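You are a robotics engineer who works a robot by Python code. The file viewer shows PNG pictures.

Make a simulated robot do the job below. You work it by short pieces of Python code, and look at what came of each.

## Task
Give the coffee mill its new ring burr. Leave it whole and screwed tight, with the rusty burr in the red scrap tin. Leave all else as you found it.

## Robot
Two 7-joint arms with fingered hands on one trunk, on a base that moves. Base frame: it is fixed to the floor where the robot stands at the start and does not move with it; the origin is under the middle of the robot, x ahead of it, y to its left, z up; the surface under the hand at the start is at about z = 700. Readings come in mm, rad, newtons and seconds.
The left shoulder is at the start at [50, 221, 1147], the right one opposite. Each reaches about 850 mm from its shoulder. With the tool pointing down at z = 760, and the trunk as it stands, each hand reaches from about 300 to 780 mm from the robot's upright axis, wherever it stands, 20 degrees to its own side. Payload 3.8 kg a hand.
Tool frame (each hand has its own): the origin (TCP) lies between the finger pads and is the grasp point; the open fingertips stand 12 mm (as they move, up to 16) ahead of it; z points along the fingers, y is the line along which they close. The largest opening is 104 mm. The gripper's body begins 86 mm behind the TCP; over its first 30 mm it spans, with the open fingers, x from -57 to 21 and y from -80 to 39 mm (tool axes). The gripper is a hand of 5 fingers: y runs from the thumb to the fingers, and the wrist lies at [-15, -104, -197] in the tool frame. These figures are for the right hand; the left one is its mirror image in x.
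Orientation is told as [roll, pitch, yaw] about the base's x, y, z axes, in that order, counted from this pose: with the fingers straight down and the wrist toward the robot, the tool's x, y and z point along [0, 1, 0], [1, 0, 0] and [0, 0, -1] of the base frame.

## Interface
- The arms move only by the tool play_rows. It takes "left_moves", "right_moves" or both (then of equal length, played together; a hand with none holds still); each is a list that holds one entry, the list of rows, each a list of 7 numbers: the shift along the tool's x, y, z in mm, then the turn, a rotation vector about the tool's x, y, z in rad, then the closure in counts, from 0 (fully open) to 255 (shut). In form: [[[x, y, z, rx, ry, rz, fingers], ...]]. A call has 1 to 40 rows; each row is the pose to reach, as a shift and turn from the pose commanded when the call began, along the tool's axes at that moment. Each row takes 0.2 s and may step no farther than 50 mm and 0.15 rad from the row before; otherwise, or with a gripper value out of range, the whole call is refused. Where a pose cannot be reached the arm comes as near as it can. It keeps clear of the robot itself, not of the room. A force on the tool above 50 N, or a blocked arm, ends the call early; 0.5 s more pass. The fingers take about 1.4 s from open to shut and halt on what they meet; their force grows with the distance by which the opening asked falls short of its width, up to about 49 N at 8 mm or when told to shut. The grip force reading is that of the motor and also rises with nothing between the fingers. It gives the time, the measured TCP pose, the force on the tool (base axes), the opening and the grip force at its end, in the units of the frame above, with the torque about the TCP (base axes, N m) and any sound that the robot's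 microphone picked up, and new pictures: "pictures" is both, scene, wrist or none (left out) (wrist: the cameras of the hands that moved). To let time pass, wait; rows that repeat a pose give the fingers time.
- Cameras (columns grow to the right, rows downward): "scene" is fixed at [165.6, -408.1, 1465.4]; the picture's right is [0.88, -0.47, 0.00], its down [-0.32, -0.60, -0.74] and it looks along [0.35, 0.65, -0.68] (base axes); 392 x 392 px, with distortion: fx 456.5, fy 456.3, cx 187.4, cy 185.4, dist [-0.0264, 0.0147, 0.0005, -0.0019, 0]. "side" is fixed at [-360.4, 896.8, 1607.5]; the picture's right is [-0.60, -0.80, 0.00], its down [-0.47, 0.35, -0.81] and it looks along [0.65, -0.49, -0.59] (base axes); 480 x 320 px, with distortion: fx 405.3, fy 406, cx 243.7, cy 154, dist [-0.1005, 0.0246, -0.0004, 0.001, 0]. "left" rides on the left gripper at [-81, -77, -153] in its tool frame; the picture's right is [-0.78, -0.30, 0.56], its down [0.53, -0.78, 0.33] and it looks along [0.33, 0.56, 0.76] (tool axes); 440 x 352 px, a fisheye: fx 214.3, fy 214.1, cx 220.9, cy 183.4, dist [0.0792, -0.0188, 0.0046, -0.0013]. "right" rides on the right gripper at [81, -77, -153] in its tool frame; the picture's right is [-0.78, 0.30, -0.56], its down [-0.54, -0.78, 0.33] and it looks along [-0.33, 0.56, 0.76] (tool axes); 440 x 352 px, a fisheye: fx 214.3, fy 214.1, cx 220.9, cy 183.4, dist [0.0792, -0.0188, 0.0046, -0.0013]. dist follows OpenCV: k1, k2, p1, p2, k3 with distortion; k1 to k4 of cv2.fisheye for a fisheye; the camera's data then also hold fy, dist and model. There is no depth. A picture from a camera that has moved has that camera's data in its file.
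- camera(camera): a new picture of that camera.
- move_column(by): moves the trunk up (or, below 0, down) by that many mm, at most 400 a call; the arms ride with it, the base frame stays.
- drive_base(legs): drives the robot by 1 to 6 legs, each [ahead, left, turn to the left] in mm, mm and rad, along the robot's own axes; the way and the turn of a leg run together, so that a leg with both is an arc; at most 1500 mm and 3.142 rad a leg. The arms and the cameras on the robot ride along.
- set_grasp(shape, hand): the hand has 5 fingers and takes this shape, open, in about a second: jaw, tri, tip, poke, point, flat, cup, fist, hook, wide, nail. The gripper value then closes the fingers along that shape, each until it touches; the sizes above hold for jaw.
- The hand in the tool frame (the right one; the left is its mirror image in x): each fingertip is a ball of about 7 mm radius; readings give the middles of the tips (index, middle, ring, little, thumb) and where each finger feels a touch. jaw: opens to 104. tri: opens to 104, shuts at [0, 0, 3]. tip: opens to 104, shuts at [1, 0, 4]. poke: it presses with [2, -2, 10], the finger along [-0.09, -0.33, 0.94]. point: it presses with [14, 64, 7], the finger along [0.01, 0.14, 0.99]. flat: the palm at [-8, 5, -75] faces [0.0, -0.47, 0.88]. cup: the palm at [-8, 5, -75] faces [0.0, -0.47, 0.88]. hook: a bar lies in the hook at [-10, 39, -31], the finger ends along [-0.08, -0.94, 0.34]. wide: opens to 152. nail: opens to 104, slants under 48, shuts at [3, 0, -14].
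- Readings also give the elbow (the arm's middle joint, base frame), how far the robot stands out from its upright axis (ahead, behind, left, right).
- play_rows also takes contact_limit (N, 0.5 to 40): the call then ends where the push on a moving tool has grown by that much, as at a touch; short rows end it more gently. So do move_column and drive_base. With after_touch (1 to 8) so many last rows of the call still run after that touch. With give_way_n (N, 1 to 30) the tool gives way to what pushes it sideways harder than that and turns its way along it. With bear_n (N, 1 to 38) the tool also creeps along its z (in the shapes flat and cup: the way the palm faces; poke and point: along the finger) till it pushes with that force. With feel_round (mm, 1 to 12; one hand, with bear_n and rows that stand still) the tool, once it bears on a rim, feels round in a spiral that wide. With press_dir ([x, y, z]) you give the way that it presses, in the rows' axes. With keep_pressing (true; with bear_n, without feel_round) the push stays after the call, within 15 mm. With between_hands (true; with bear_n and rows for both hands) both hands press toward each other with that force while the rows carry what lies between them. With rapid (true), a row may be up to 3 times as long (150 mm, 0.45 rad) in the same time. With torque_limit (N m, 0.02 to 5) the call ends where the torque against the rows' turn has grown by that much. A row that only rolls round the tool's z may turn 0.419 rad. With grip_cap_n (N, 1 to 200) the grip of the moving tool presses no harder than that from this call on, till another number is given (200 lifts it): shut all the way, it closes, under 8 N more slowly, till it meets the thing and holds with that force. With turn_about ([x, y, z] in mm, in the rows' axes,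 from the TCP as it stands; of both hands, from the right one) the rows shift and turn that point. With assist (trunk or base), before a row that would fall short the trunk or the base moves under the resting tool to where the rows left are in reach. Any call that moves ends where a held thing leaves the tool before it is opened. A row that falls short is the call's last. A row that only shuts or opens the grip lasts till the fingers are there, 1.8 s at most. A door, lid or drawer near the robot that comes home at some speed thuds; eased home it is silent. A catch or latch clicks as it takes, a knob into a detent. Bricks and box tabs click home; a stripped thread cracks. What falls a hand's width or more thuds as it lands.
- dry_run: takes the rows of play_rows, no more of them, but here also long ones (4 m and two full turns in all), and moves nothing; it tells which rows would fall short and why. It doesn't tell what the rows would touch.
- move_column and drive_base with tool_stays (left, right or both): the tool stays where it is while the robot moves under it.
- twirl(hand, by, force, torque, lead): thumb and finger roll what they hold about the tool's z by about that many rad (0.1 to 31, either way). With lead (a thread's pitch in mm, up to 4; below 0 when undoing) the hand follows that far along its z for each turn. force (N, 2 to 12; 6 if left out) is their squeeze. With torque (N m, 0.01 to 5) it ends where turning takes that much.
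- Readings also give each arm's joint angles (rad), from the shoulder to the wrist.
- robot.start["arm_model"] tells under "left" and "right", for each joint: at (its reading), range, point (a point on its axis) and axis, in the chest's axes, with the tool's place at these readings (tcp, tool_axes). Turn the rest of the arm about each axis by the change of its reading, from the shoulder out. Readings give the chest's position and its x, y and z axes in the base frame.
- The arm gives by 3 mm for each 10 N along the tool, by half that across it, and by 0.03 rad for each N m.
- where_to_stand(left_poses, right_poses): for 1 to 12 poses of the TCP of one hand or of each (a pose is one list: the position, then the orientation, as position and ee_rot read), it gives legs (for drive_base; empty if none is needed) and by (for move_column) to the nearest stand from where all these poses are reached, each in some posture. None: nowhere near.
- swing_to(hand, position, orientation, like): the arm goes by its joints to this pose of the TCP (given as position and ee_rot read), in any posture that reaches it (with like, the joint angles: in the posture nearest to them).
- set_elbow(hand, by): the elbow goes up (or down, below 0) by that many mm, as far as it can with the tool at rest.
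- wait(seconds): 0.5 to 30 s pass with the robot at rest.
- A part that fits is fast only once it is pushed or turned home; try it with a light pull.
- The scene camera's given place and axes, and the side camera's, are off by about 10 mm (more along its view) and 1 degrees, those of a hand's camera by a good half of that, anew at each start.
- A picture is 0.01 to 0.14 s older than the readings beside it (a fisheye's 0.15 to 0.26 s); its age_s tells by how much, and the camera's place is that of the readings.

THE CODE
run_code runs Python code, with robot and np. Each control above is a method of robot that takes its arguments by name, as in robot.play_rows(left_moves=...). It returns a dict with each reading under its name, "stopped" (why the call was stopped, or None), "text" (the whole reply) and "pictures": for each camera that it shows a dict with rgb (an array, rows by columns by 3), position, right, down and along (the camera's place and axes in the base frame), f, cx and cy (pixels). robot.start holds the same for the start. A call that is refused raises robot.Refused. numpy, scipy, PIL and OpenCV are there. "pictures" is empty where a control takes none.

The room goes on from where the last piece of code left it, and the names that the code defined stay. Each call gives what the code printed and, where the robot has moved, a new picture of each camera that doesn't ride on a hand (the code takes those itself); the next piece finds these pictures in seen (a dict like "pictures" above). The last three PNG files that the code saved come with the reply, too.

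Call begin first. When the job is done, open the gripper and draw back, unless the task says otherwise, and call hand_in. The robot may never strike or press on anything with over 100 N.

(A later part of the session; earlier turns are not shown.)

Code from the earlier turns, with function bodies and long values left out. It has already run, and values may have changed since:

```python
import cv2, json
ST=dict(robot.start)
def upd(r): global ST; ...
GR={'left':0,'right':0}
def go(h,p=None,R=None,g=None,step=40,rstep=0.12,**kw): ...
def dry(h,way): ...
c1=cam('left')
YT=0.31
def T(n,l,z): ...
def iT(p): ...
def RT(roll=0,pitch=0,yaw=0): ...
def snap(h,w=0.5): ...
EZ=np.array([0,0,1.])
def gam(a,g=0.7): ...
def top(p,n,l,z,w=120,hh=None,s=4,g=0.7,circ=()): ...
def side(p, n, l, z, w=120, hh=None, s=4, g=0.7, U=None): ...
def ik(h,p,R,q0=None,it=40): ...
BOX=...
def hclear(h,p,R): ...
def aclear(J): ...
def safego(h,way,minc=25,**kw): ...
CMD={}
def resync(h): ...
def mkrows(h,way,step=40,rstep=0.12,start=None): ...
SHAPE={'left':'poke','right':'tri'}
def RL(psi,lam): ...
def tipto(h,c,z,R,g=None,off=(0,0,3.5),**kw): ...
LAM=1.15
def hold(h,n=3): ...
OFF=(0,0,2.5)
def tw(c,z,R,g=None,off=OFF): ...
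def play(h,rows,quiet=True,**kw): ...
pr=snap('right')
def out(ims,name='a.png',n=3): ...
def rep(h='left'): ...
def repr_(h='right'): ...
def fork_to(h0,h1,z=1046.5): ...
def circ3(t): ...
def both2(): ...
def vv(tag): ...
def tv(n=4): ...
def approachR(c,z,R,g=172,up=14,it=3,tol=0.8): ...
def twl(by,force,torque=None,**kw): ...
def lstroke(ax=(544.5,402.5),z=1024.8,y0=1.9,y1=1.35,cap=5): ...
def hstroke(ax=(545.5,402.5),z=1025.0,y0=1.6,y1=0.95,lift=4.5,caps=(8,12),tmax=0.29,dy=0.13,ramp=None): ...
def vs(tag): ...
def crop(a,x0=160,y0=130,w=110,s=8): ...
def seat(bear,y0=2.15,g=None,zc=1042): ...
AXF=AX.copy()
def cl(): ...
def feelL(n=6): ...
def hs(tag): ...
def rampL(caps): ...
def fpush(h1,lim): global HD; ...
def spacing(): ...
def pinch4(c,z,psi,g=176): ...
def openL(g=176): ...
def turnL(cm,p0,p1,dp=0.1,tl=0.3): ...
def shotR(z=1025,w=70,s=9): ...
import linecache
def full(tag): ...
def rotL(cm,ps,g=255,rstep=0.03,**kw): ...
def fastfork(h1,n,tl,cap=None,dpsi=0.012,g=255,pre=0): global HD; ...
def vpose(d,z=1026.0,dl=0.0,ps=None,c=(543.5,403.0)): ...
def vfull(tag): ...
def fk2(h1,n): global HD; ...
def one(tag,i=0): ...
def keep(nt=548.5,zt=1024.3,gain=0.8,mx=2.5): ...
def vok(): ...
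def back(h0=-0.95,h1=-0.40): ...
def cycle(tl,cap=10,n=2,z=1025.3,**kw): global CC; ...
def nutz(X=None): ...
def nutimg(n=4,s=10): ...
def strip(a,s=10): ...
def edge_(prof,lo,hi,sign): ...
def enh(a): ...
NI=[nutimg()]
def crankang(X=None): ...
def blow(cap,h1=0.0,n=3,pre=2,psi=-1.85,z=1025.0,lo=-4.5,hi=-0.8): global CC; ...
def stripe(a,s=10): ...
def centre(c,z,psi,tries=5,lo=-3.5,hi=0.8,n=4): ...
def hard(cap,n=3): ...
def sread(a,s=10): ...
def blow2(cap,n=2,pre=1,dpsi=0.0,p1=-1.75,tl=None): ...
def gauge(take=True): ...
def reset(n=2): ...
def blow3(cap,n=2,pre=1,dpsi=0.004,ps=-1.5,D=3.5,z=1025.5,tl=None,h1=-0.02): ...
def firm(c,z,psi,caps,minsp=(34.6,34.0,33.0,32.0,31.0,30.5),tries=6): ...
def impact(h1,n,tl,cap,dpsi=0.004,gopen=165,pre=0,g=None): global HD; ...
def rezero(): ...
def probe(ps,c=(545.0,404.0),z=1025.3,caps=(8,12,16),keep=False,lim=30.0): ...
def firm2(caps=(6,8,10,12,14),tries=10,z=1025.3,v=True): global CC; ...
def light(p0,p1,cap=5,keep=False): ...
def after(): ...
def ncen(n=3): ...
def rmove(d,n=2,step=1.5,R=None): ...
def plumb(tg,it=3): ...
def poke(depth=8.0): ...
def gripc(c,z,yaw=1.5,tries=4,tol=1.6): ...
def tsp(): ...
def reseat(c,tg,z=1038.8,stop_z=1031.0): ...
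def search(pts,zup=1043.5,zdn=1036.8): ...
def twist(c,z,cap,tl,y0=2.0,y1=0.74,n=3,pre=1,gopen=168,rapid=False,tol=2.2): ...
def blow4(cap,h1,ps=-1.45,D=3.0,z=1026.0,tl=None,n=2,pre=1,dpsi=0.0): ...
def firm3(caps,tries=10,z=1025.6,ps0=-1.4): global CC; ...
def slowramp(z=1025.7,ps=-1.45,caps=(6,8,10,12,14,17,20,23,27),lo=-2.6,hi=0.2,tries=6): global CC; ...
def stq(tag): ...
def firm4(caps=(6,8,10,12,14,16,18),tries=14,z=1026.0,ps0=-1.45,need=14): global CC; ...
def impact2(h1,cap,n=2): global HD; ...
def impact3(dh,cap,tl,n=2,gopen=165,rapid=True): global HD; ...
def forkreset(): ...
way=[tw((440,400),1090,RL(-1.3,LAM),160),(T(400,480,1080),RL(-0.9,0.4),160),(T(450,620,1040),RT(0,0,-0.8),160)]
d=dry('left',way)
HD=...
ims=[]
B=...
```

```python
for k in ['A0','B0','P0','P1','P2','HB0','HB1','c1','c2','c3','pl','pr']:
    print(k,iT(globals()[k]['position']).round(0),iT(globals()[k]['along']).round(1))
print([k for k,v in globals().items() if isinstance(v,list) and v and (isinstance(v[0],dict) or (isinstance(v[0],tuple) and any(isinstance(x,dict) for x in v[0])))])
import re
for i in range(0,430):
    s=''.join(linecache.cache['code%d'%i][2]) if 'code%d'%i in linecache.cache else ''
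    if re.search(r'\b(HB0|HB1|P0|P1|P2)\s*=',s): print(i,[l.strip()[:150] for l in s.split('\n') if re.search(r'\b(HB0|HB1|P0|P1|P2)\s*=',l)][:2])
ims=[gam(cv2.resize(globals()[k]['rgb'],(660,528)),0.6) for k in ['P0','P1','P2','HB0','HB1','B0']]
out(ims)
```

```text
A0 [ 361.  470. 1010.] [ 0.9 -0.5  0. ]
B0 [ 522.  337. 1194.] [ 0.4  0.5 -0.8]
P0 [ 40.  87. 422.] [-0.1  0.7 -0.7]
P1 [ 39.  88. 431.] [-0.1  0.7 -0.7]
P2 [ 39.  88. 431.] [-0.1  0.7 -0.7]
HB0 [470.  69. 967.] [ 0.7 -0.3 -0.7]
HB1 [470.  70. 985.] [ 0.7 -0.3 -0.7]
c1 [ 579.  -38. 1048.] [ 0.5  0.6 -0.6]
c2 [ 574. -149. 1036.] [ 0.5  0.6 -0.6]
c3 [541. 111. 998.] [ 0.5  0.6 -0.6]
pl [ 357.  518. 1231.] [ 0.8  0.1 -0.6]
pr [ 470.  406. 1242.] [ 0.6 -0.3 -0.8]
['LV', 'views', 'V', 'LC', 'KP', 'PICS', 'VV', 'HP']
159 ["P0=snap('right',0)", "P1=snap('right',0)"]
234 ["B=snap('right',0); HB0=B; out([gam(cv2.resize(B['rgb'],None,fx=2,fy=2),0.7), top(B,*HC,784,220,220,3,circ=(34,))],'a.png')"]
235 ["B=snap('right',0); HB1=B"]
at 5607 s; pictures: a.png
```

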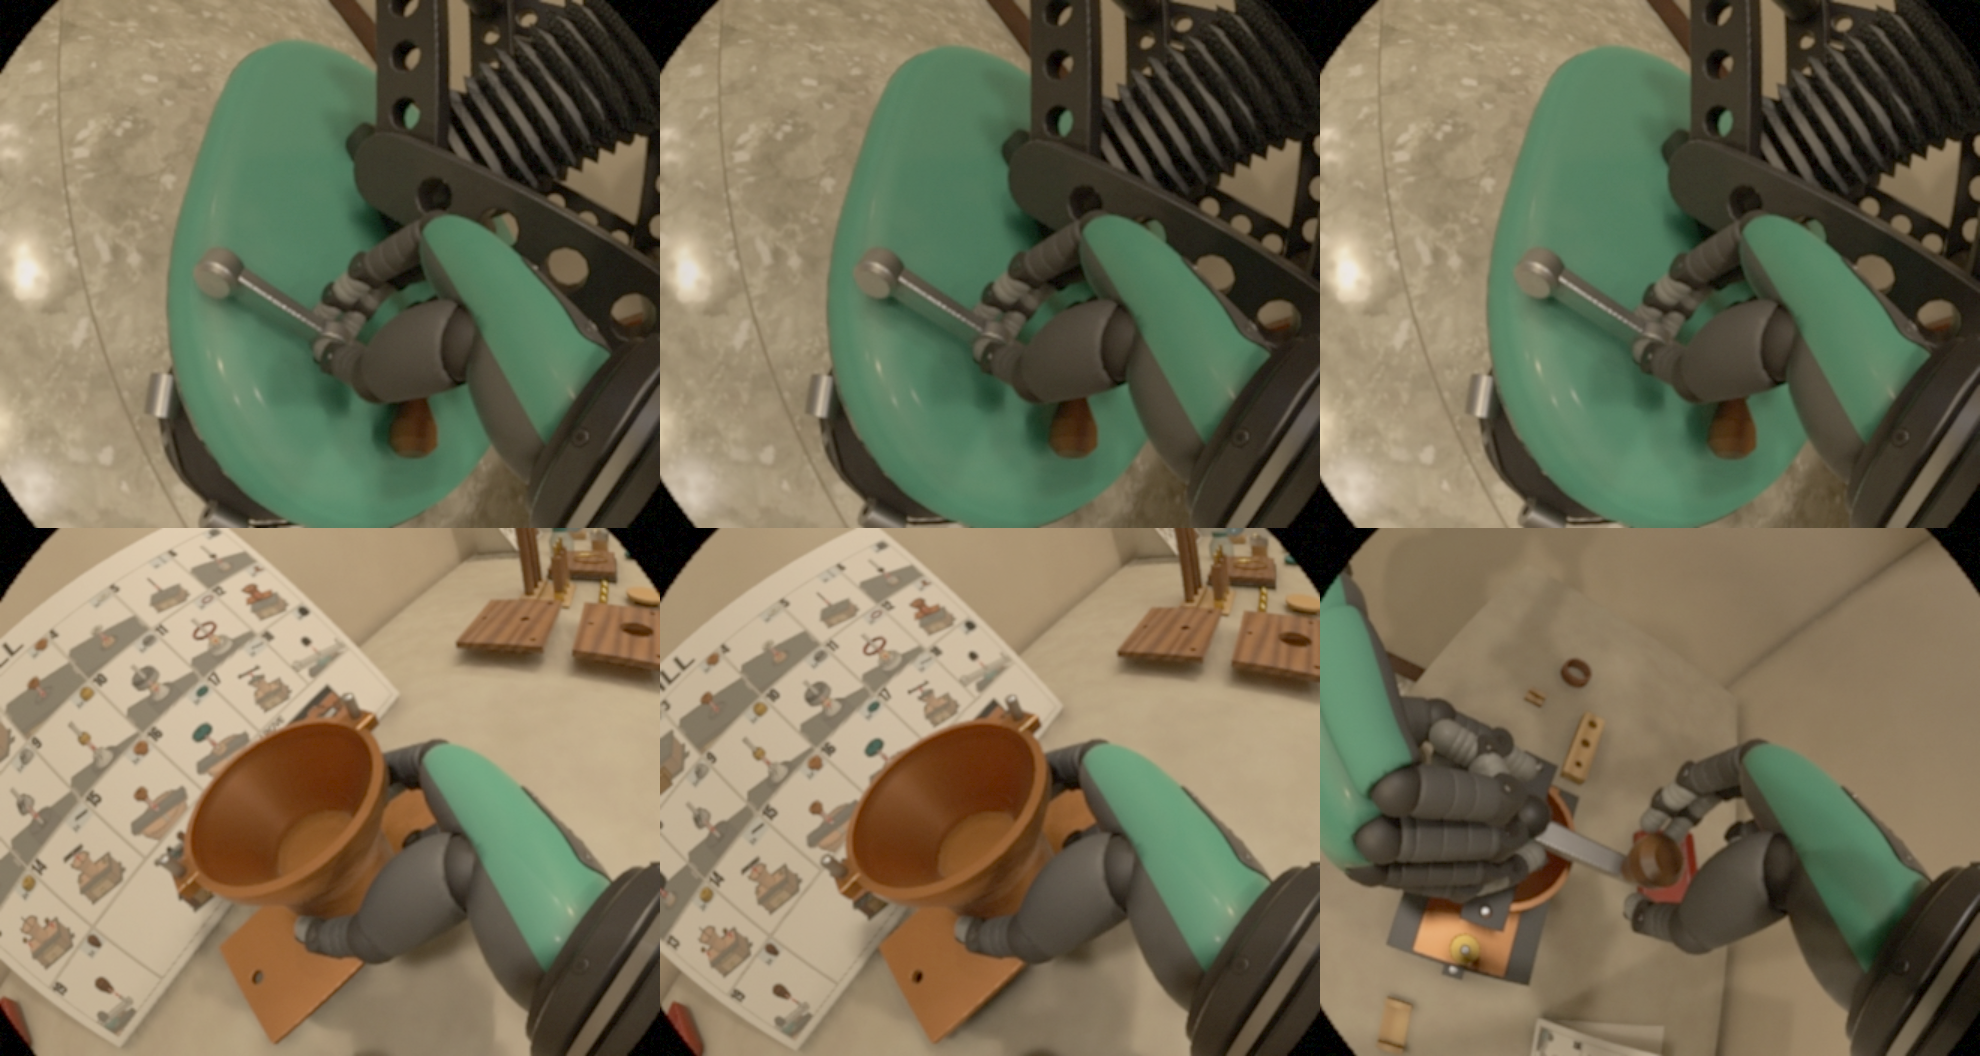

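```python
def info(x):
    if isinstance(x,dict): return [x]
    return [y for y in x if isinstance(y,dict)]
cands=[('pr',pr)]
for k in ['VV','V','views','LV','LC','KP']:
    for j,x in enumerate(globals()[k]):
        for y in info(x):
            if 'position' in y: cands.append((k+str(j),y))
print([(k,iT(y['position']).round(0).tolist()) for k,y in cands])
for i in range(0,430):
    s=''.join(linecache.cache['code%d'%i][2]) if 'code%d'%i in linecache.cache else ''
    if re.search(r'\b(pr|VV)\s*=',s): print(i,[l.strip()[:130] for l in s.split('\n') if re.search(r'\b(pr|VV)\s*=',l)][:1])
sel=[(k,y) for k,y in cands if iT(y['position'])[2]>1090 and np.hypot(*(iT(y['position'])[:2]-AXF))<170][:5]
def ev(y): return np.clip(255*(top(y,543.5,403,900,110,110,5.5,g=1.0)/255*1.8)**0.6,0,255).astype(np.uint8)
print([k for k,y in sel]); out([ev(y) for k,y in sel]+[ev(B)])
```

```text
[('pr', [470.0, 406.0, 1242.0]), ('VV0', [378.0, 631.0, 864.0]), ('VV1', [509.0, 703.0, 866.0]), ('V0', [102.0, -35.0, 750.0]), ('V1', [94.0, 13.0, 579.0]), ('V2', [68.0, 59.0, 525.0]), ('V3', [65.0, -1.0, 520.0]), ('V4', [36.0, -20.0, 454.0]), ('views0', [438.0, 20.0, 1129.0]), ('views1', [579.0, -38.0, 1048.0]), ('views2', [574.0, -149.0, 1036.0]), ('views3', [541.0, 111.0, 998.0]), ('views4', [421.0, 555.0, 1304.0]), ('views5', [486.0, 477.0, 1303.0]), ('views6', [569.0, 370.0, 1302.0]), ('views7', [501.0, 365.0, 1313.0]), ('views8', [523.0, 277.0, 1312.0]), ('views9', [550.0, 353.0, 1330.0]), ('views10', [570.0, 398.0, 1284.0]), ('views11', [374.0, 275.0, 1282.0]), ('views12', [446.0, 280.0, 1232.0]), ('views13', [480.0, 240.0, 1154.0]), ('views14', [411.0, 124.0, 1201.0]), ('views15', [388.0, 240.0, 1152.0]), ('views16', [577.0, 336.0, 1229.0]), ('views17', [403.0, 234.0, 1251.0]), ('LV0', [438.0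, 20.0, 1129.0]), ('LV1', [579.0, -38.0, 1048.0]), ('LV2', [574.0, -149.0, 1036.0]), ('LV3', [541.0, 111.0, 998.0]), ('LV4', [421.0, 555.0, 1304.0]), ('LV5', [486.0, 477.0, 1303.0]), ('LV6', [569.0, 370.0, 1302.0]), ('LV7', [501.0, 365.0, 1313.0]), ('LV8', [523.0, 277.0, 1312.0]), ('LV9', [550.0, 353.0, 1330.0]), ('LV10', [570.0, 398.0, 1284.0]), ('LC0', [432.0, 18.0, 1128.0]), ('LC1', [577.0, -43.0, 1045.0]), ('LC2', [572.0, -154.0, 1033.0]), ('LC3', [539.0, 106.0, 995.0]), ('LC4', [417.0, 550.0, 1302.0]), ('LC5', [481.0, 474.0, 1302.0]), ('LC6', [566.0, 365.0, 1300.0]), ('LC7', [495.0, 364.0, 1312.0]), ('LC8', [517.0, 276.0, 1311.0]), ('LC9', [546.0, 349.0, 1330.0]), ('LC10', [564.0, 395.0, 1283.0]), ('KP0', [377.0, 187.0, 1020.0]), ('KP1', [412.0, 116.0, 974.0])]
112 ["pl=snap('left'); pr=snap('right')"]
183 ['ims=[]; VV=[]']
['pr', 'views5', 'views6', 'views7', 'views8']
at 5607 s; pictures: a.png
```

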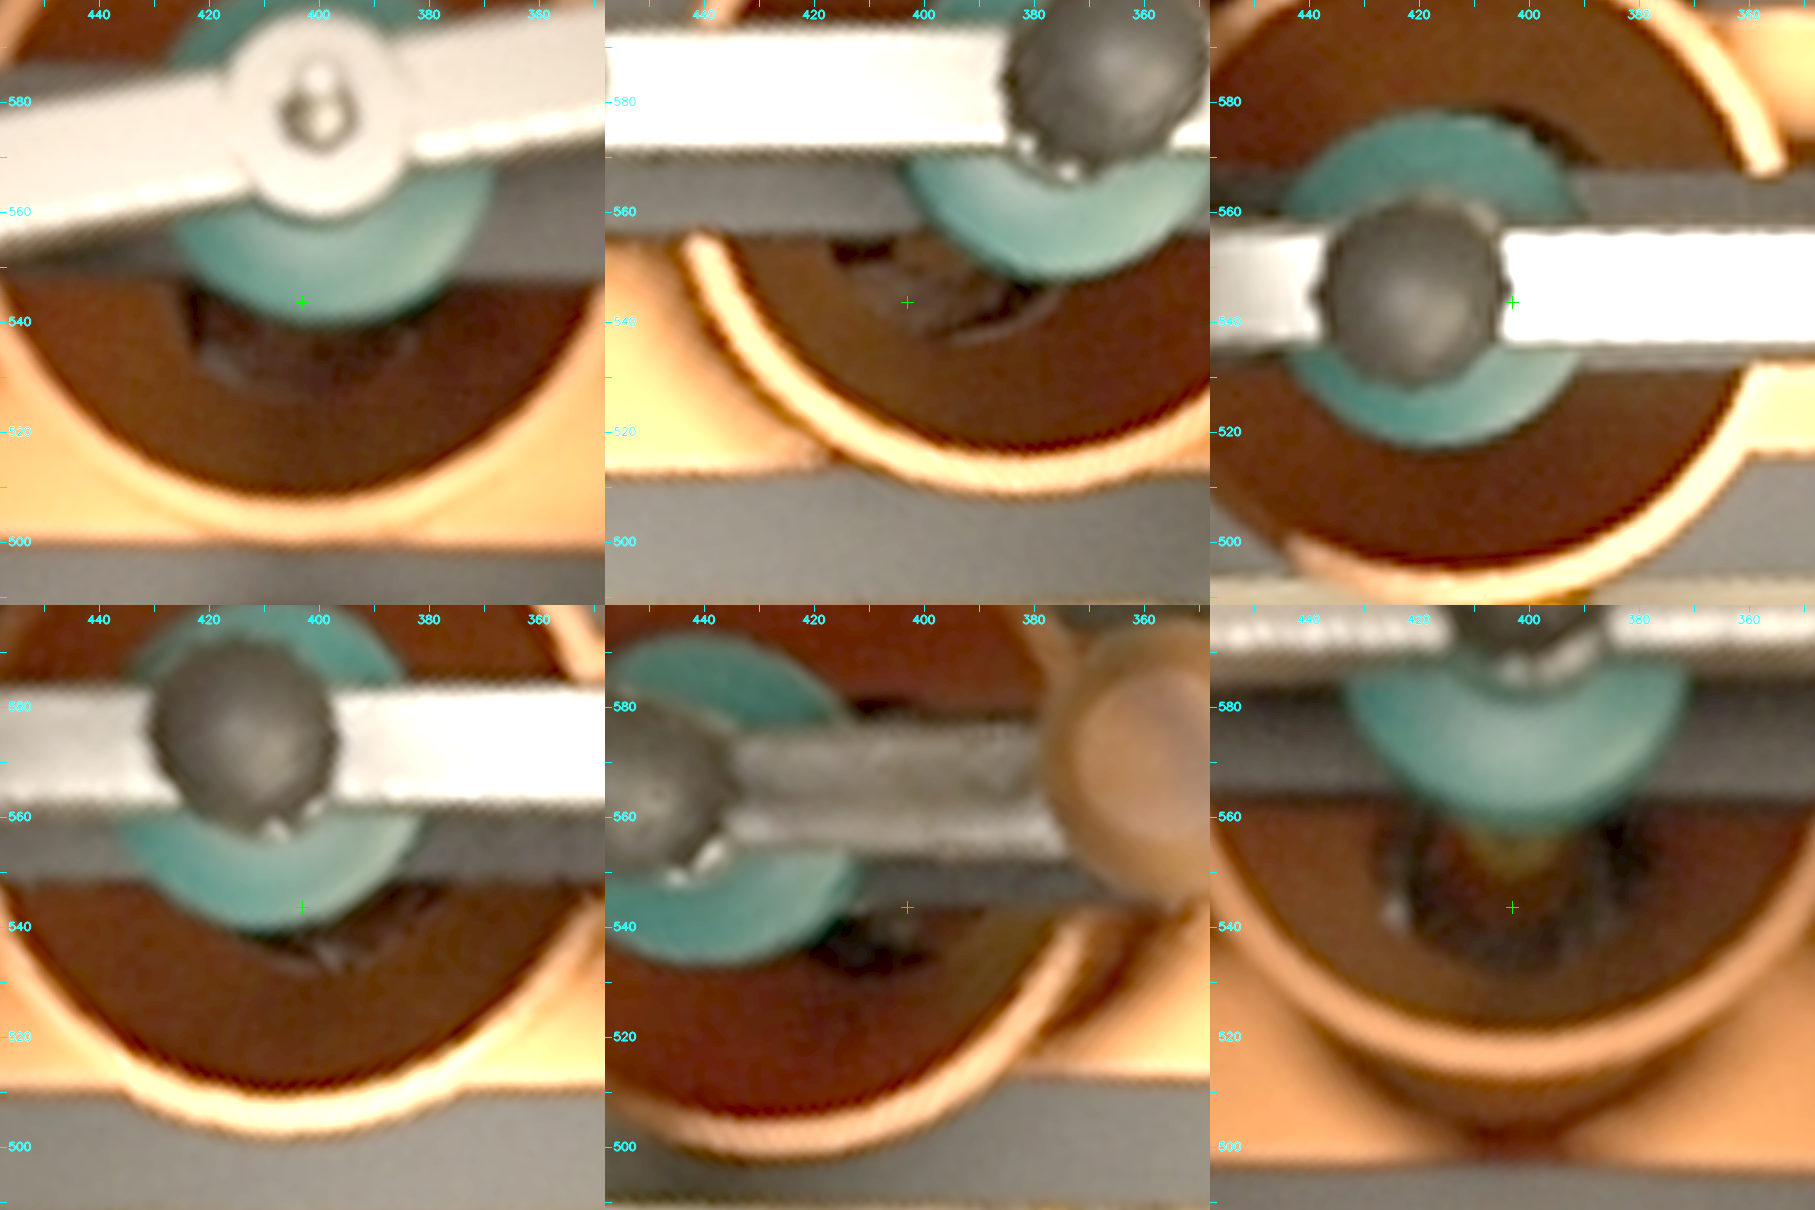

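```python
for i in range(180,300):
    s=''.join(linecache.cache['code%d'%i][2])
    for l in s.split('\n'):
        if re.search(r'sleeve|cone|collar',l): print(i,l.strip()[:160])
out([side(y,543.5,403,900,140,140,5,g=0.6) for y in (cands[1][1],cands[2][1])]+[gam(cv2.resize(c1['rgb'],(875,700)),0.8)[:, :700]])
```

```text
at 5607 s; pictures: none, as the robot has not moved
```

```python
print(list(ST.keys()))
rep('left'); rep('right')
```

```text
['stopped', 'text', 'time_s', 'left_position', 'left_ee_rot', 'left_ft_force', 'left_moment', 'left_finger_gap', 'left_grip_force', 'left_shape', 'left_fingertips', 'left_joint angles', 'left_elbow', 'right_position', 'right_ee_rot', 'right_ft_force', 'right_moment', 'right_finger_gap', 'right_grip_force', 'right_shape', 'right_fingertips', 'right_joint angles', 'right_elbow', 'trunk travel left (down, up)', 'robot x, y, heading', 'stands out', 'chest position', 'chest axes', 'pictures', 'arm_model', "left joints allow a turn about the tool's z of", "right joints allow a turn about the tool's z of", 'left_mean force', 'right_mean force', 'fingers rolled', 'strokes', 'right_touch', 'left_touch', 'stopped in row 1 (right hand)', 'stopped in row 1 (left hand)', 'right hand out of reach, approached as far as the arm can', 'stopped in row 3 (left hand)', 'stopped in row 4 (left hand)', 'heard', 'stopped in row 11 (right hand)', 'left hand out of reach, approached as far as the arm can', 'stopped in row 2 (left hand)', 'stopped in row 4 (right hand)', 'stopped in row 10 (right hand)', 'stopped in row 3 (right hand)', 'stopped in row 5 (right hand)']
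5607.4 tip [ 449.5  619.2 1037.4] d [ 0.9 -1.1 -0.8] F [-0.4 -0.4  0.4] M [ 0. -0.  0.] gap 37.3 gf 0.1 I [-0.4, 26.0, 4.3] T [-0.5, -26.9, 3.1] touch [] 
5607.4 tip [ 501.   323.2 1083.5] d [1.  1.2 1. ] F [ 0.2  0.4 -0.5] M [-0.  0.  0.] gap 62.0 gf 0.1 I [7.1, 38.1, 3.5] T [0.9, -39.4, 2.5] touch []
at 5607 s; pictures: none, as the robot has not moved
```

```python
a=robot.camera(camera='scene'); b=robot.camera(camera='side')
from PIL import Image
im1=Image.fromarray(a['pictures']['scene']['rgb']).resize((784,784),Image.BICUBIC)
im2=Image.fromarray(b['pictures']['side']['rgb']).resize((1176,784),Image.BICUBIC)
W=Image.new('RGB',(1960,784)); W.paste(im1,(0,0)); W.paste(im2,(784,0)); W.save('a.png')
print(ST['robot x, y, heading'],ST['stands out'],ST['chest position'],ST['trunk travel left (down, up)'])
```

```text
[-119.1, 380.2, 0.311] [569.0, 351.0, 411.0, 451.0] [-136.7, 370.0, 1270.1] [-341.0, 115.0]
at 5607 s; pictures: a.png
```

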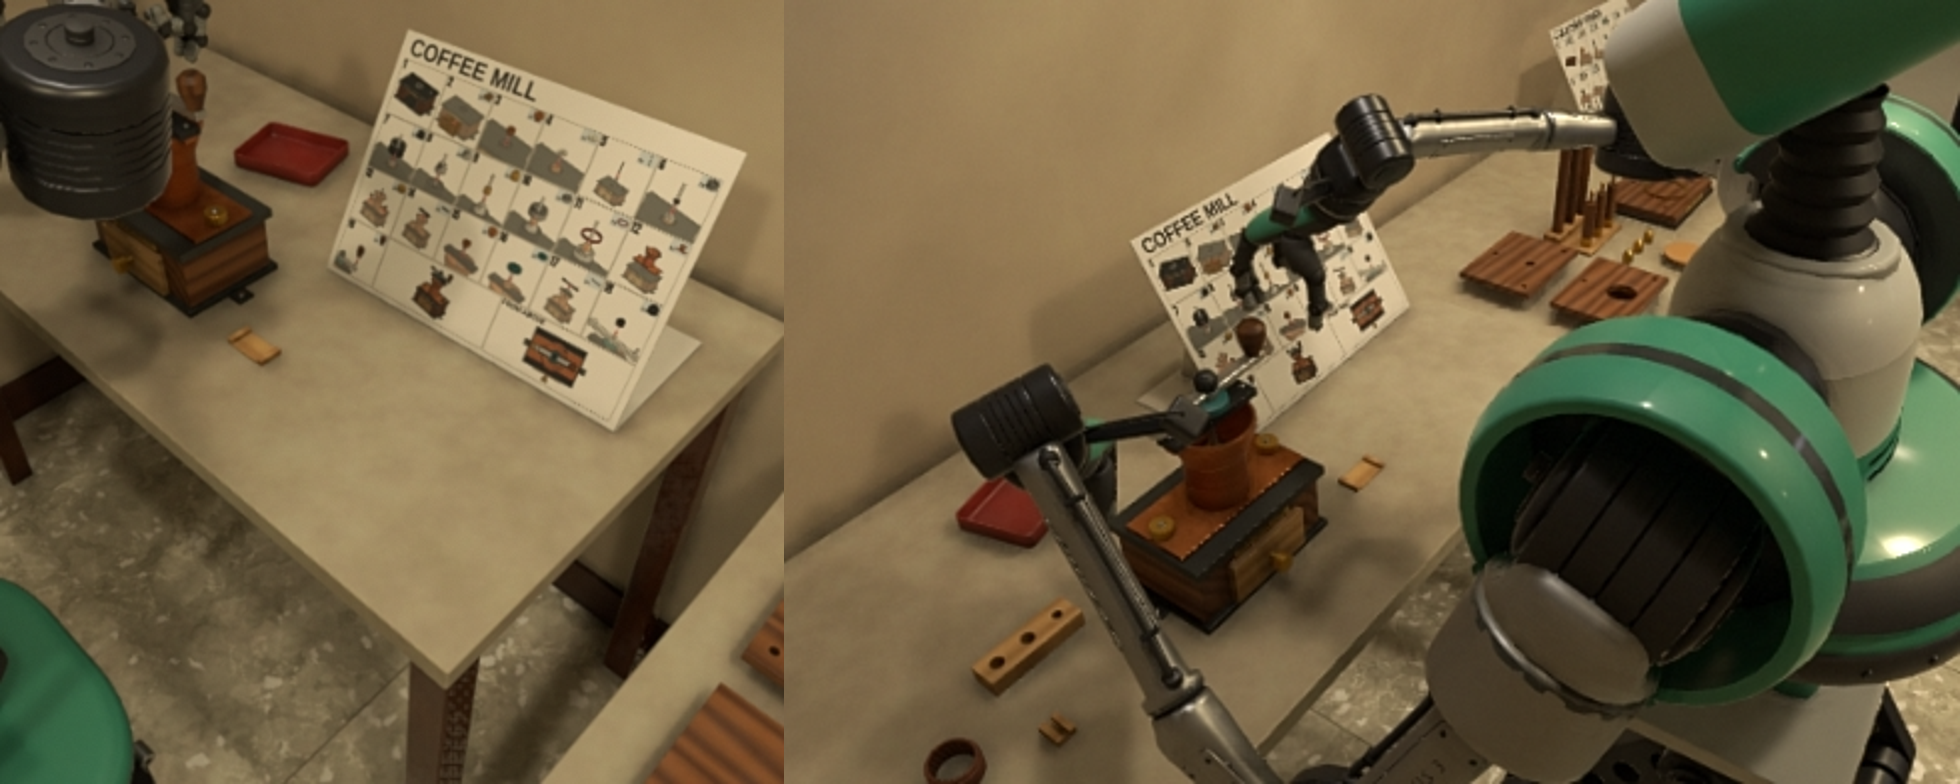

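```python
resync('right')
r=safego('right',[(T(495,318,1130),RT(0,0,0),100),(T(430,200,1150),RT(0,0,0),100),(T(400,100,1150),RT(0,0,0),100)],minc=5)
repr_('right'); print(iT(np.array(ST['right_elbow'])), iT(np.array(ST['left_elbow'])))
```

```text
clear hand 60 crank arm 207 crank ikerr 0.0
5609.8 tcp [ 400.    96.1 1149.3] d [-0.  -3.9 -0.7] mF [ 0.2 -0.1 -0.3] M [0.0, -0.01, 0.02] gap 62.1 gf 0.2 tips [[7.1, 38.1, 3.5], [-9.5, 39.1, 4.3], [0.9, -39.4, 2.5]] 
     touch [] 
[  40.9 -118.3 1278.8] [ 135.   739.8 1027.3]
at 5610 s; pictures: scene, side
```

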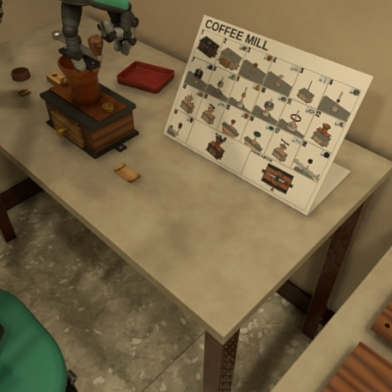

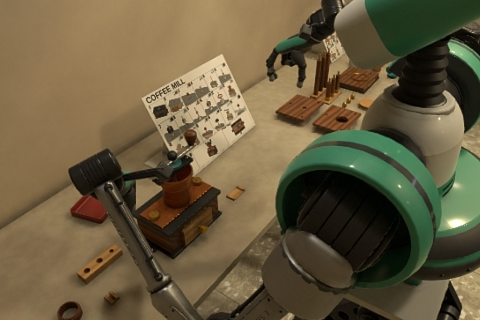

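```python
def P6(p,rpy): return [float(x) for x in p]+[float(x) for x in rpy]
for yaw in (0,-0.4,-0.8):
    poses=[P6(T(555.5,770,795),(0,0,yaw+YT)),P6(T(555.5,770,900),(0,0,yaw+YT)),P6(T(780,620,900),(0,0,yaw+YT)),P6(T(807,500,800),(0,0,yaw+YT))]
    r=robot.where_to_stand(left_poses=poses); print(yaw,r['text'][:300])
print(ST['left_ee_rot'], ST['left_joint angles'])
```

```text
0 legs: [[150.0, 0.0, 0.0]]
by: -200.0
-0.4 legs: [[150.0, 0.0, 0.0]]
by: -200.0
-0.8 legs: [[150.0, 0.0, 0.0]]
by: -300.0
[0.004, -0.006, -0.493] [0.363, 0.433, 0.061, 2.042, 0.909, -1.766, -0.433]
at 5610 s; pictures: scene, side
```

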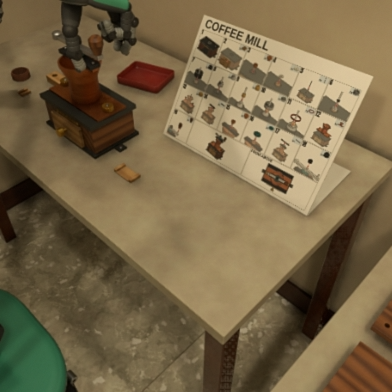

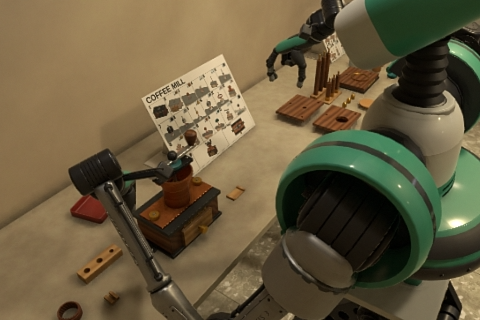

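```python
pa=a['pictures']['scene']
print({k:(v if k!='rgb' else None) for k,v in pa.items()})
def ray_(p,u,v):
    K=np.array([[p['f'],0,p['cx']],[0,p.get('fy',p['f']),p['cy']],[0,0,1]]); 
    x=cv2.undistortPoints(np.array([[[u,v]]],float),K,np.array(p['dist'],float))[0,0]
    return np.array(p['right'])*x[0]+np.array(p['down'])*x[1]+np.array(p['along'])
def onz_(p,u,v,z):
    d=ray_(p,u,v); o=np.array(p['position']); return iT(o+d*(z-o[2])/d[2])
print('left leg foot',onz_(pa,9,240,0),'rear right foot',onz_(pa,310,335,0),'table corner',onz_(pa,222,337,779.5))
for z in (200,300,400): print(z,'base corner',onz_(pa,65,360,z),onz_(pa,45,315,z),onz_(pa,0,289,z))
print(robot.start['stands out'], robot.start['chest position'], robot.start['left_position'])
s=robot.camera(camera='scene')['pictures']['scene']['rgb']
Image.fromarray(gam(s,0.6)).resize((1176,1176),Image.BICUBIC).save('a.png')
```

```text
{'position': array([ 165.6, -408.1, 1465.4]), 'right': array([ 0.9, -0.5,  0. ]), 'down': array([-0.3, -0.6, -0.7]), 'along': array([ 0.3,  0.6, -0.7]), 'f': 456.5, 'cx': 187.4, 'cy': 185.4, 'fy': 456.3, 'dist': array([-0.,  0.,  0., -0.,  0.]), 'model': 'radial', 'age_s': 0.094, 'rgb': None}
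left leg foot [409.8 973.4   0. ] rear right foot [ 920.1 -177.3    0. ] table corner [ 345.1 -214.8  779.5]
200 base corner [236.4 253.  200. ] [278.3 421.7 200. ] [228.5 611.2 200. ]
300 base corner [220.4 198.3 300. ] [258.9 353.7 300. ] [213.1 528.2 300. ]
400 base corner [204.3 143.6 400. ] [239.6 285.6 400. ] [197.6 445.2 400. ]
[633.0, 316.0, 441.0, 378.0] [10.3, 0.7, 1151.8] [486.5, 233.7, 977.6]
at 5610 s; pictures: a.png
```

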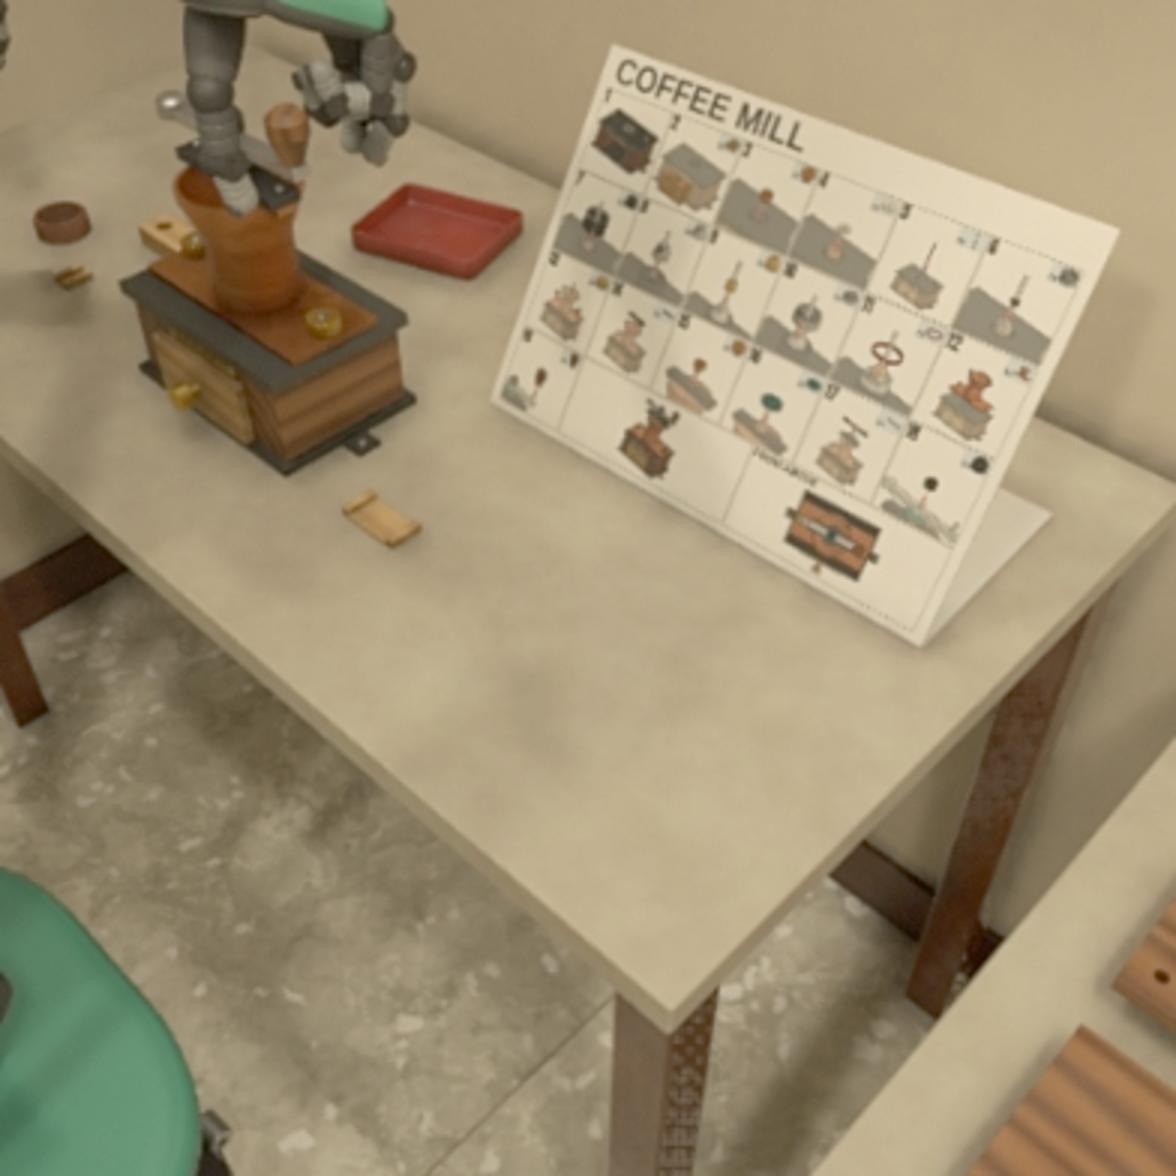

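```python
resync('right')
r=safego('right',[(T(400,100,1150),RT(0,0,1.45),100)])
p=snap('right'); Image.fromarray(gam(p['rgb'],0.6)).resize((1320,1056),Image.BICUBIC).save('a.png'); print(iT(p['position']),iT(p['along']))
```

```text
clear hand 232 crank arm 379 sheet3 ikerr 0.0
[ 305.9   40.  1299.3] [ 0.4  0.5 -0.8]
at 5613 s; pictures: scene, side, a.png
```

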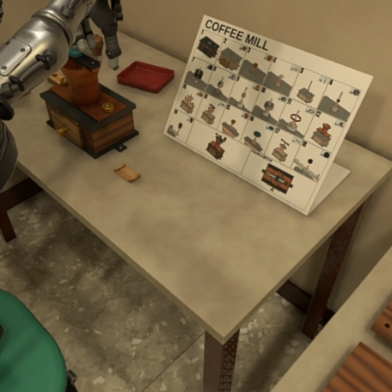

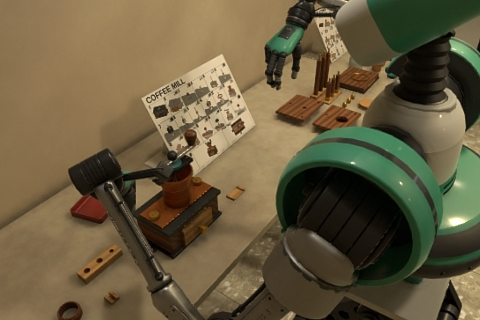

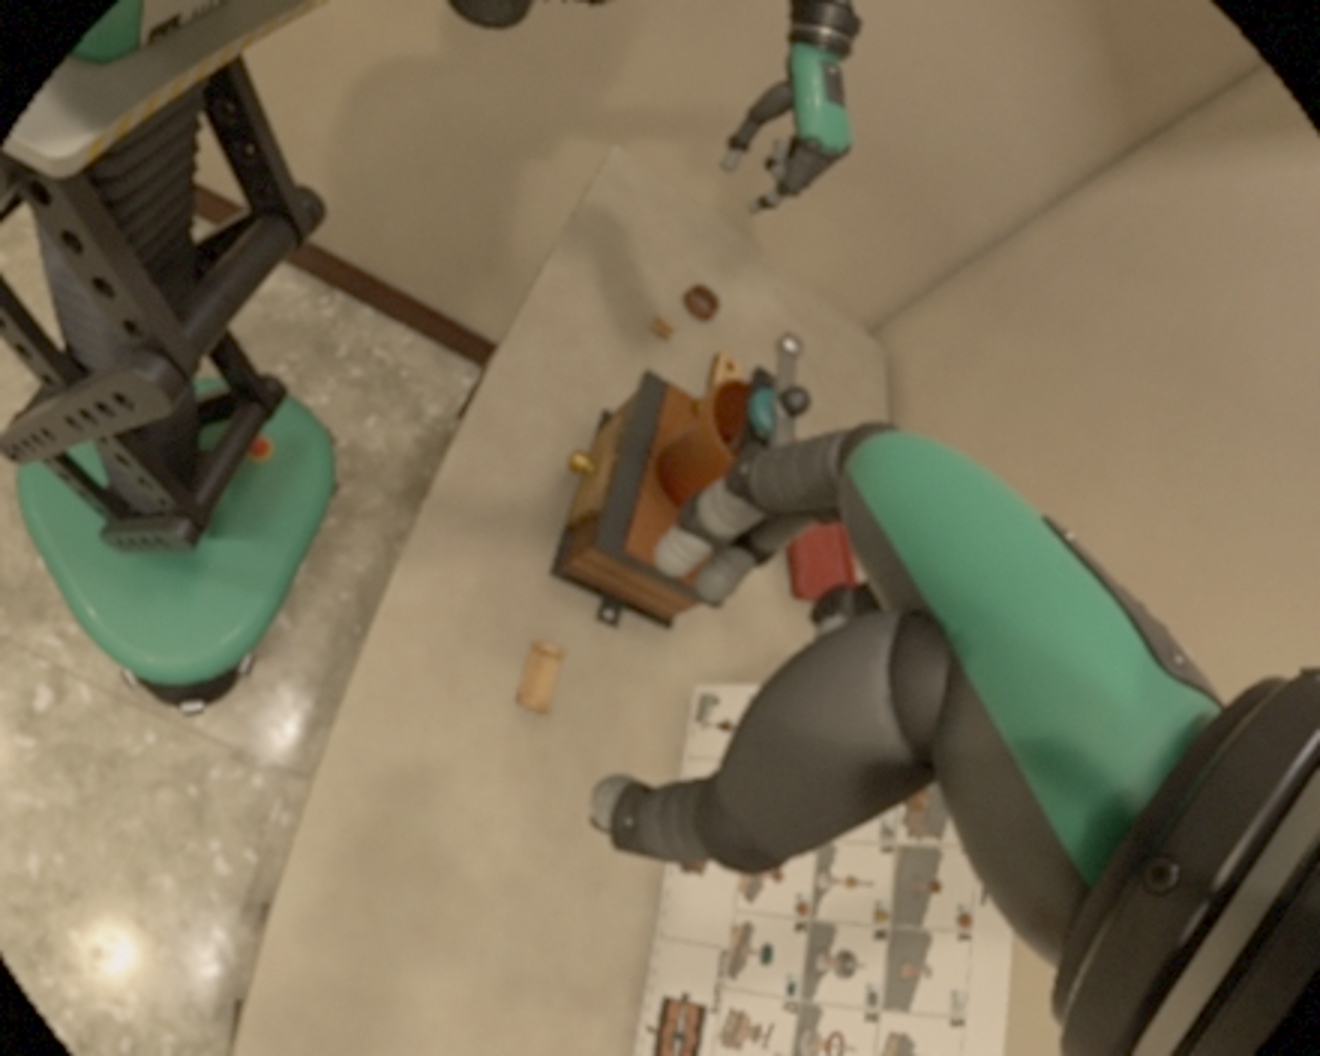

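```python
def fray(p,u,v):
    K=np.array([[p['f'],0,p['cx']],[0,p.get('fy',p['f']),p['cy']],[0,0,1]])
    x=cv2.fisheye.undistortPoints(np.array([[[u,v]]],float),K,np.array(p['dist'],float)[:4])[0,0]
    d=np.array(p['right'])*x[0]+np.array(p['down'])*x[1]+np.array(p['along']); return iT(d/np.linalg.norm(d))
import scipy.optimize as so_
o_=iT(p['position'])
def sym(a_,b_):
    da=fray(p,a_[0]/3,a_[1]/3); db=fray(p,b_[0]/3,b_[1]/3)
    f=lambda s:[(o_+s[0]*da)[0]-(o_+s[1]*db)[0],(o_+s[0]*da)[2]-(o_+s[1]*db)[2],((o_+s[0]*da)[1]+(o_+s[1]*db)[1])/2-398]
    s=so_.least_squares(f,[600,800]).x; return o_+s[0]*da,o_+s[1]*db
print('knee',sym((182,385),(324,208)))
print('lower joint',sym((196,535),(286,390)))
print('base',sym((250,665),(337,485)))
```

```text
knee (array([130.4, 280.8, 830.8]), array([128. , 515.2, 831.7]))
lower joint (array([126.7, 280.6, 500.7]), array([130.3, 515.3, 499.9]))
base (array([229.1, 217.9, 174.5]), array([233. , 578. , 174.2]))
at 5613 s; pictures: none, as the robot has not moved
```

```python
upd(robot.set_grasp(shape='tri',hand='left')); SHAPE['left']='tri'; GR['left']=0; resync('left')
r=safego('left',[(T(450,720,1080),RT(0,0,-0.2),0)])
r=upd(robot.move_column(by=-130)); resync('left'); resync('right'); print(r['stopped'],iT(ST['chest position']),ST['stands out'])
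repr_('left'); repr_('right'); print(iT(np.array(ST['right_elbow'])), iT(np.array(ST['left_elbow'])))
p=snap('right'); Image.fromarray(gam(p['rgb'],0.6)).resize((1320,1056),Image.BICUBIC).save('a.png')
```

```text
clear hand 128 hop arm 265 table ikerr 0.002
None [  16.3  395.2 1138.5] [529.0, 351.0, 500.0, 577.0]
5618.2 tcp [452.  719.4 949.9] d [0. 0. 0.] mF [ 0.1  0.1 -0.6] M [0.02, 0.0, 0.0] gap 98.0 gf 0.0 tips [[-7.5, 57.2, 2.4], [9.3, 59.0, 4.0], [0.5, -59.8, 2.5]] 
     touch [] 
5618.2 tcp [ 398.2  101.9 1021.9] d [0. 0. 0.] mF [ 0.3 -0.3 -0.2] M [0.01, -0.03, 0.01] gap 62.1 gf 0.0 tips [[7.1, 38.1, 3.5], [-9.5, 39.1, 4.3], [0.9, -39.4, 2.5]] 
     touch [] 
[ 108.3 -116.8 1118.6] [115.2 820.2 931.8]
at 5619 s; pictures: scene, side, a.png
```

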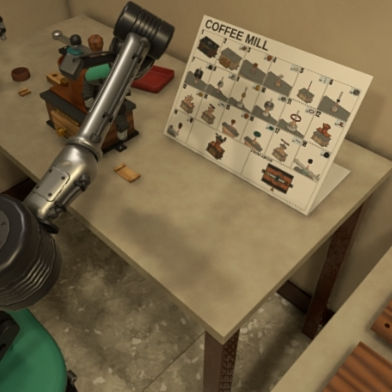

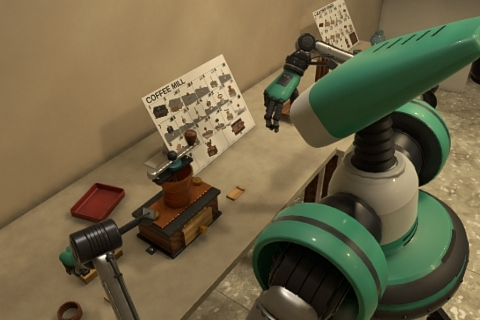

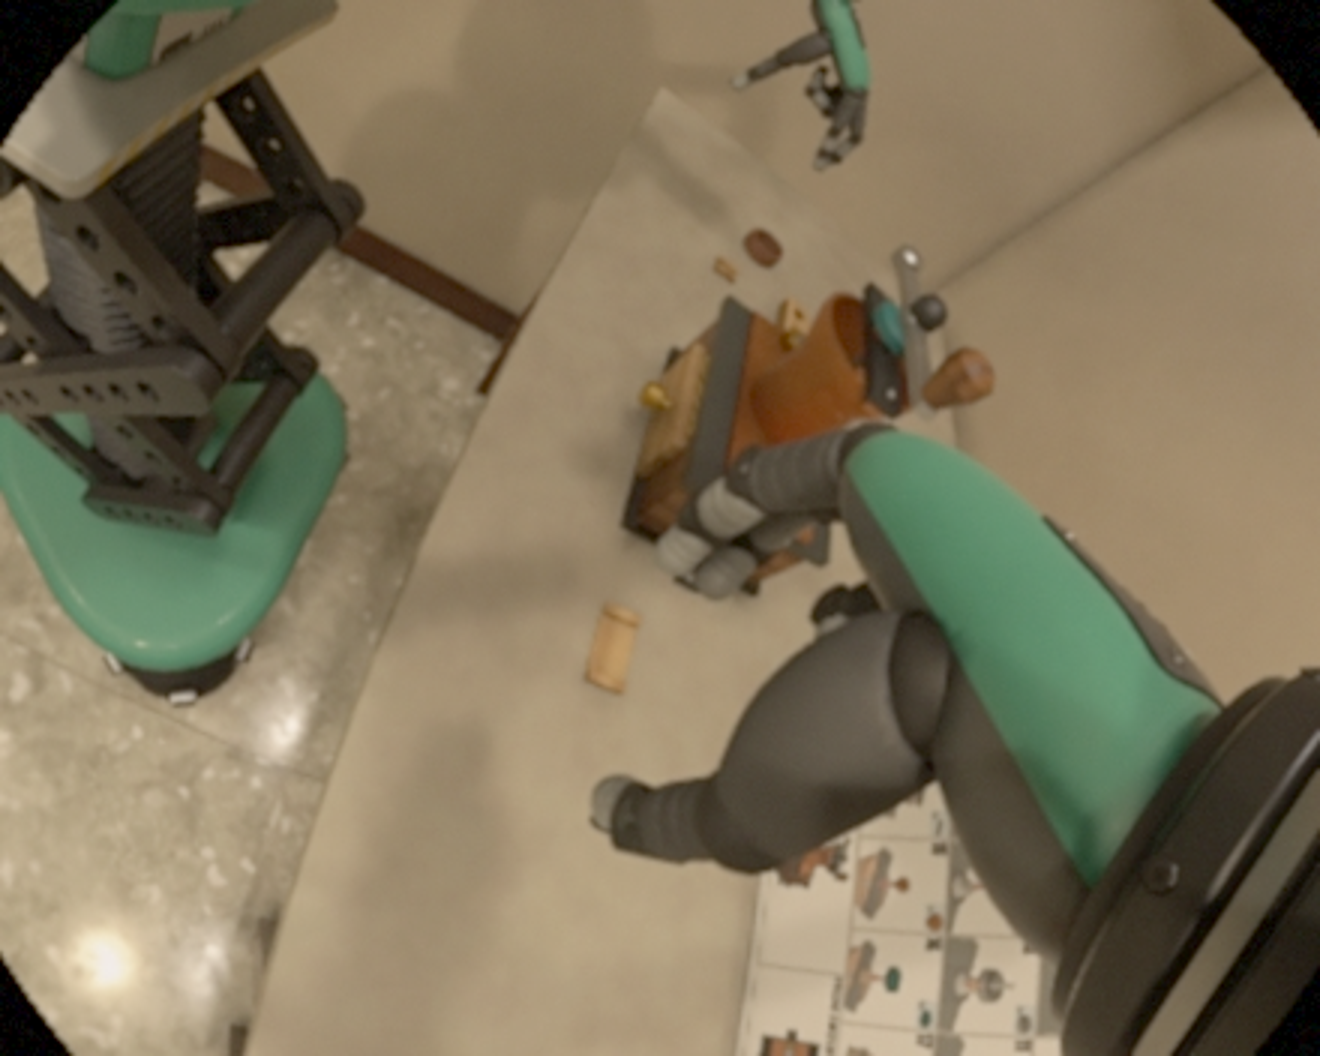

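```python
o_=iT(p['position']); print('knee',sym((222,375),(362,205)))
print(BOX)
q0_=ST['left_joint angles']
for dn_,dl_ in [(80,0),(110,0),(140,0),(110,60),(140,60),(140,120)]:
    sh=T(dn_,dl_,0)
    for yaw in (0,-0.3,-0.6):
        q=q0_; res=[]
        for tgt in [(555,770,900),(555,770,795),(650,720,900),(740,620,880),(800,490,860),(800,490,797)]:
            pp=T(*tgt); R=RT(0,0,yaw)
            q,e,J=ik('left',pp-sh,R,q)
            J2=[(j[0]+sh,)+tuple(j[1:]) for j in J]
            res.append((round(e,2),round(hclear('left',pp,R)[0]),round(aclear(J2)[0]),aclear(J2)[1]))
        print(dn_,dl_,yaw,res[1],res[3],res[4],res[5],'elbow',iT(J2[3][0]).round(),'wrist',iT(J2[5][0]).round())
```

```text
knee (array([160.7, 285.4, 735.9]), array([161.4, 510.6, 735.6]))
{'base': ([475, 295, 770], [613, 510, 878]), 'hop': ([493, 340, 870], [594, 464, 990]), 'crank': ([458, 380, 985], [637, 428, 1062]), 'table': ([350, -170, 700], [950, 1000, 778]), 'rack': ([600, 575, 770], [636, 690, 800]), 'tin': ([740, 420, 770], [870, 570, 800]), 'sheet': ([665, -170, 770], [800, 255, 850]), 'crankp': ([482, 108, 780], [508, 288, 845]), 'studs': ([538, 312, 870], [550, 492, 895]), 'sheet2': ([690, -170, 770], [800, 255, 920]), 'sheet3': ([714, -170, 770], [800, 255, 1045])}
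80 0 0 (np.float64(0.0), 4, 134, 'table') (np.float64(0.0), 80, 103, 'table') (np.float64(0.0), 42, 42, 'crank') (np.float64(0.0), -9, 33, 'hop') elbow [386. 617. 979.] wrist [695. 505. 994.]
80 0 -0.3 (np.float64(0.0), 4, 134, 'table') (np.float64(0.0), 73, 111, 'table') (np.float64(0.0), 41, 72, 'crank') (np.float64(0.0), -9, 59, 'hop') elbow [389. 628. 983.] wrist [704. 535. 994.]
80 0 -0.6 (np.float64(0.0), 4, 134, 'table') (np.float64(0.0), 69, 124, 'table') (np.float64(0.0), 41, 95, 'hop') (np.float64(0.0), -9, 81, 'hop') elbow [ 399.  627. 1003.] wrist [722. 561. 994.]
110 0 0 (np.float64(0.0), 4, 132, 'table') (np.float64(0.0), 80, 90, 'table') (np.float64(0.0), 42, 42, 'crank') (np.float64(0.0), -9, 37, 'hop') elbow [397. 637. 952.] wrist [695. 505. 994.]
110 0 -0.3 (np.float64(0.0), 4, 132, 'table') (np.float64(0.0), 73, 98, 'table') (np.float64(0.0), 41, 72, 'crank') (np.float64(0.0), -9, 63, 'hop') elbow [398. 650. 956.] wrist [705. 535. 994.]
110 0 -0.6 (np.float64(0.0), 4, 129, 'table') (np.float64(0.0), 69, 110, 'table') (np.float64(0.0), 41, 99, 'hop') (np.float64(0.0), -9, 90, 'hop') elbow [407. 653. 969.] wrist [722. 561. 994.]
140 0 0 (np.float64(0.0), 4, 132, 'table') (np.float64(0.0), 80, 80, 'table') (np.float64(0.0), 42, 42, 'crank') (np.float64(0.0), -9, 40, 'hop') elbow [408. 654. 933.] wrist [695. 505. 994.]
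140 0 -0.3 (np.float64(0.0), 4, 130, 'table') (np.float64(0.0), 73, 88, 'table') (np.float64(0.0), 41, 72, 'crank') (np.float64(0.0), -9, 67, 'hop') elbow [409. 667. 936.] wrist [705. 535. 994.]
140 0 -0.6 (np.float64(0.0), 4, 126, 'table') (np.float64(0.0), 69, 98, 'table') (np.float64(0.0), 41, 103, 'crank') (np.float64(0.0), -9, 94, 'base') elbow [416. 672. 946.] wrist [722. 561. 994.]
110 60 0 (np.float64(0.0), 4, 132, 'table') (np.float64(0.0), 80, 89, 'table') (np.float64(0.0), 42, 42, 'crank') (np.float64(0.0), -9, 41, 'hop') elbow [407. 661. 965.] wrist [695. 505. 994.]
110 60 -0.3 (np.float64(0.0), 4, 129, 'table') (np.float64(0.0), 73, 93, 'table') (np.float64(0.0), 41, 72, 'crank') (np.float64(0.0), -9, 67, 'hop') elbow [407. 673. 965.] wrist [704. 535. 994.]
110 60 -0.6 (np.float64(0.0), 4, 127, 'table') (np.float64(0.0), 69, 104, 'table') (np.float64(0.0), 41, 103, 'crank') (np.float64(0.0), -9, 95, 'hop') elbow [415. 679. 977.] wrist [722. 561. 994.]
140 60 0 (np.float64(0.0), 4, 132, 'table') (np.float64(0.0), 80, 77, 'table') (np.float64(0.0), 42, 42, 'crank') (np.float64(0.0), -9, 42, 'crank') elbow [420. 677. 942.] wrist [695. 505. 994.]
140 60 -0.3 (np.float64(0.0), 4, 129, 'table') (np.float64(0.0), 73, 81, 'table') (np.float64(0.0), 41, 72, 'crank') (np.float64(0.0), -9, 71, 'hop') elbow [419. 691. 942.] wrist [705. 535. 994.]
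140 60 -0.6 (np.float64(0.0), 4, 124, 'table') (np.float64(0.0), 69, 92, 'table') (np.float64(0.0), 41, 103, 'crank') (np.float64(0.0), -9, 99, 'hop') elbow [426. 699. 951.] wrist [722. 561. 994.]
140 120 0 (np.float64(0.0), 4, 130, 'table') (np.float64(0.0), 80, 79, 'table') (np.float64(0.0), 42, 42, 'crank') (np.float64(0.0), -9, 42, 'crank') elbow [430. 697. 959.] wrist [695. 505. 994.]
140 120 -0.3 (np.float64(0.0), 4, 127, 'table') (np.float64(0.0), 73, 80, 'table') (np.float64(0.0), 41, 72, 'crank') (np.float64(0.0), -9, 72, 'crank') elbow [429. 712. 956.] wrist [705. 535. 994.]
140 120 -0.6 (np.float64(0.0), 4, 120, 'table') (np.float64(0.0), 69, 88, 'table') (np.float64(0.0), 41, 103, 'crank') (np.float64(0.0), -9, 102, 'hop') elbow [435. 719. 963.] wrist [722. 561. 994.]
at 5619 s; pictures: none, as the robot has not moved
```

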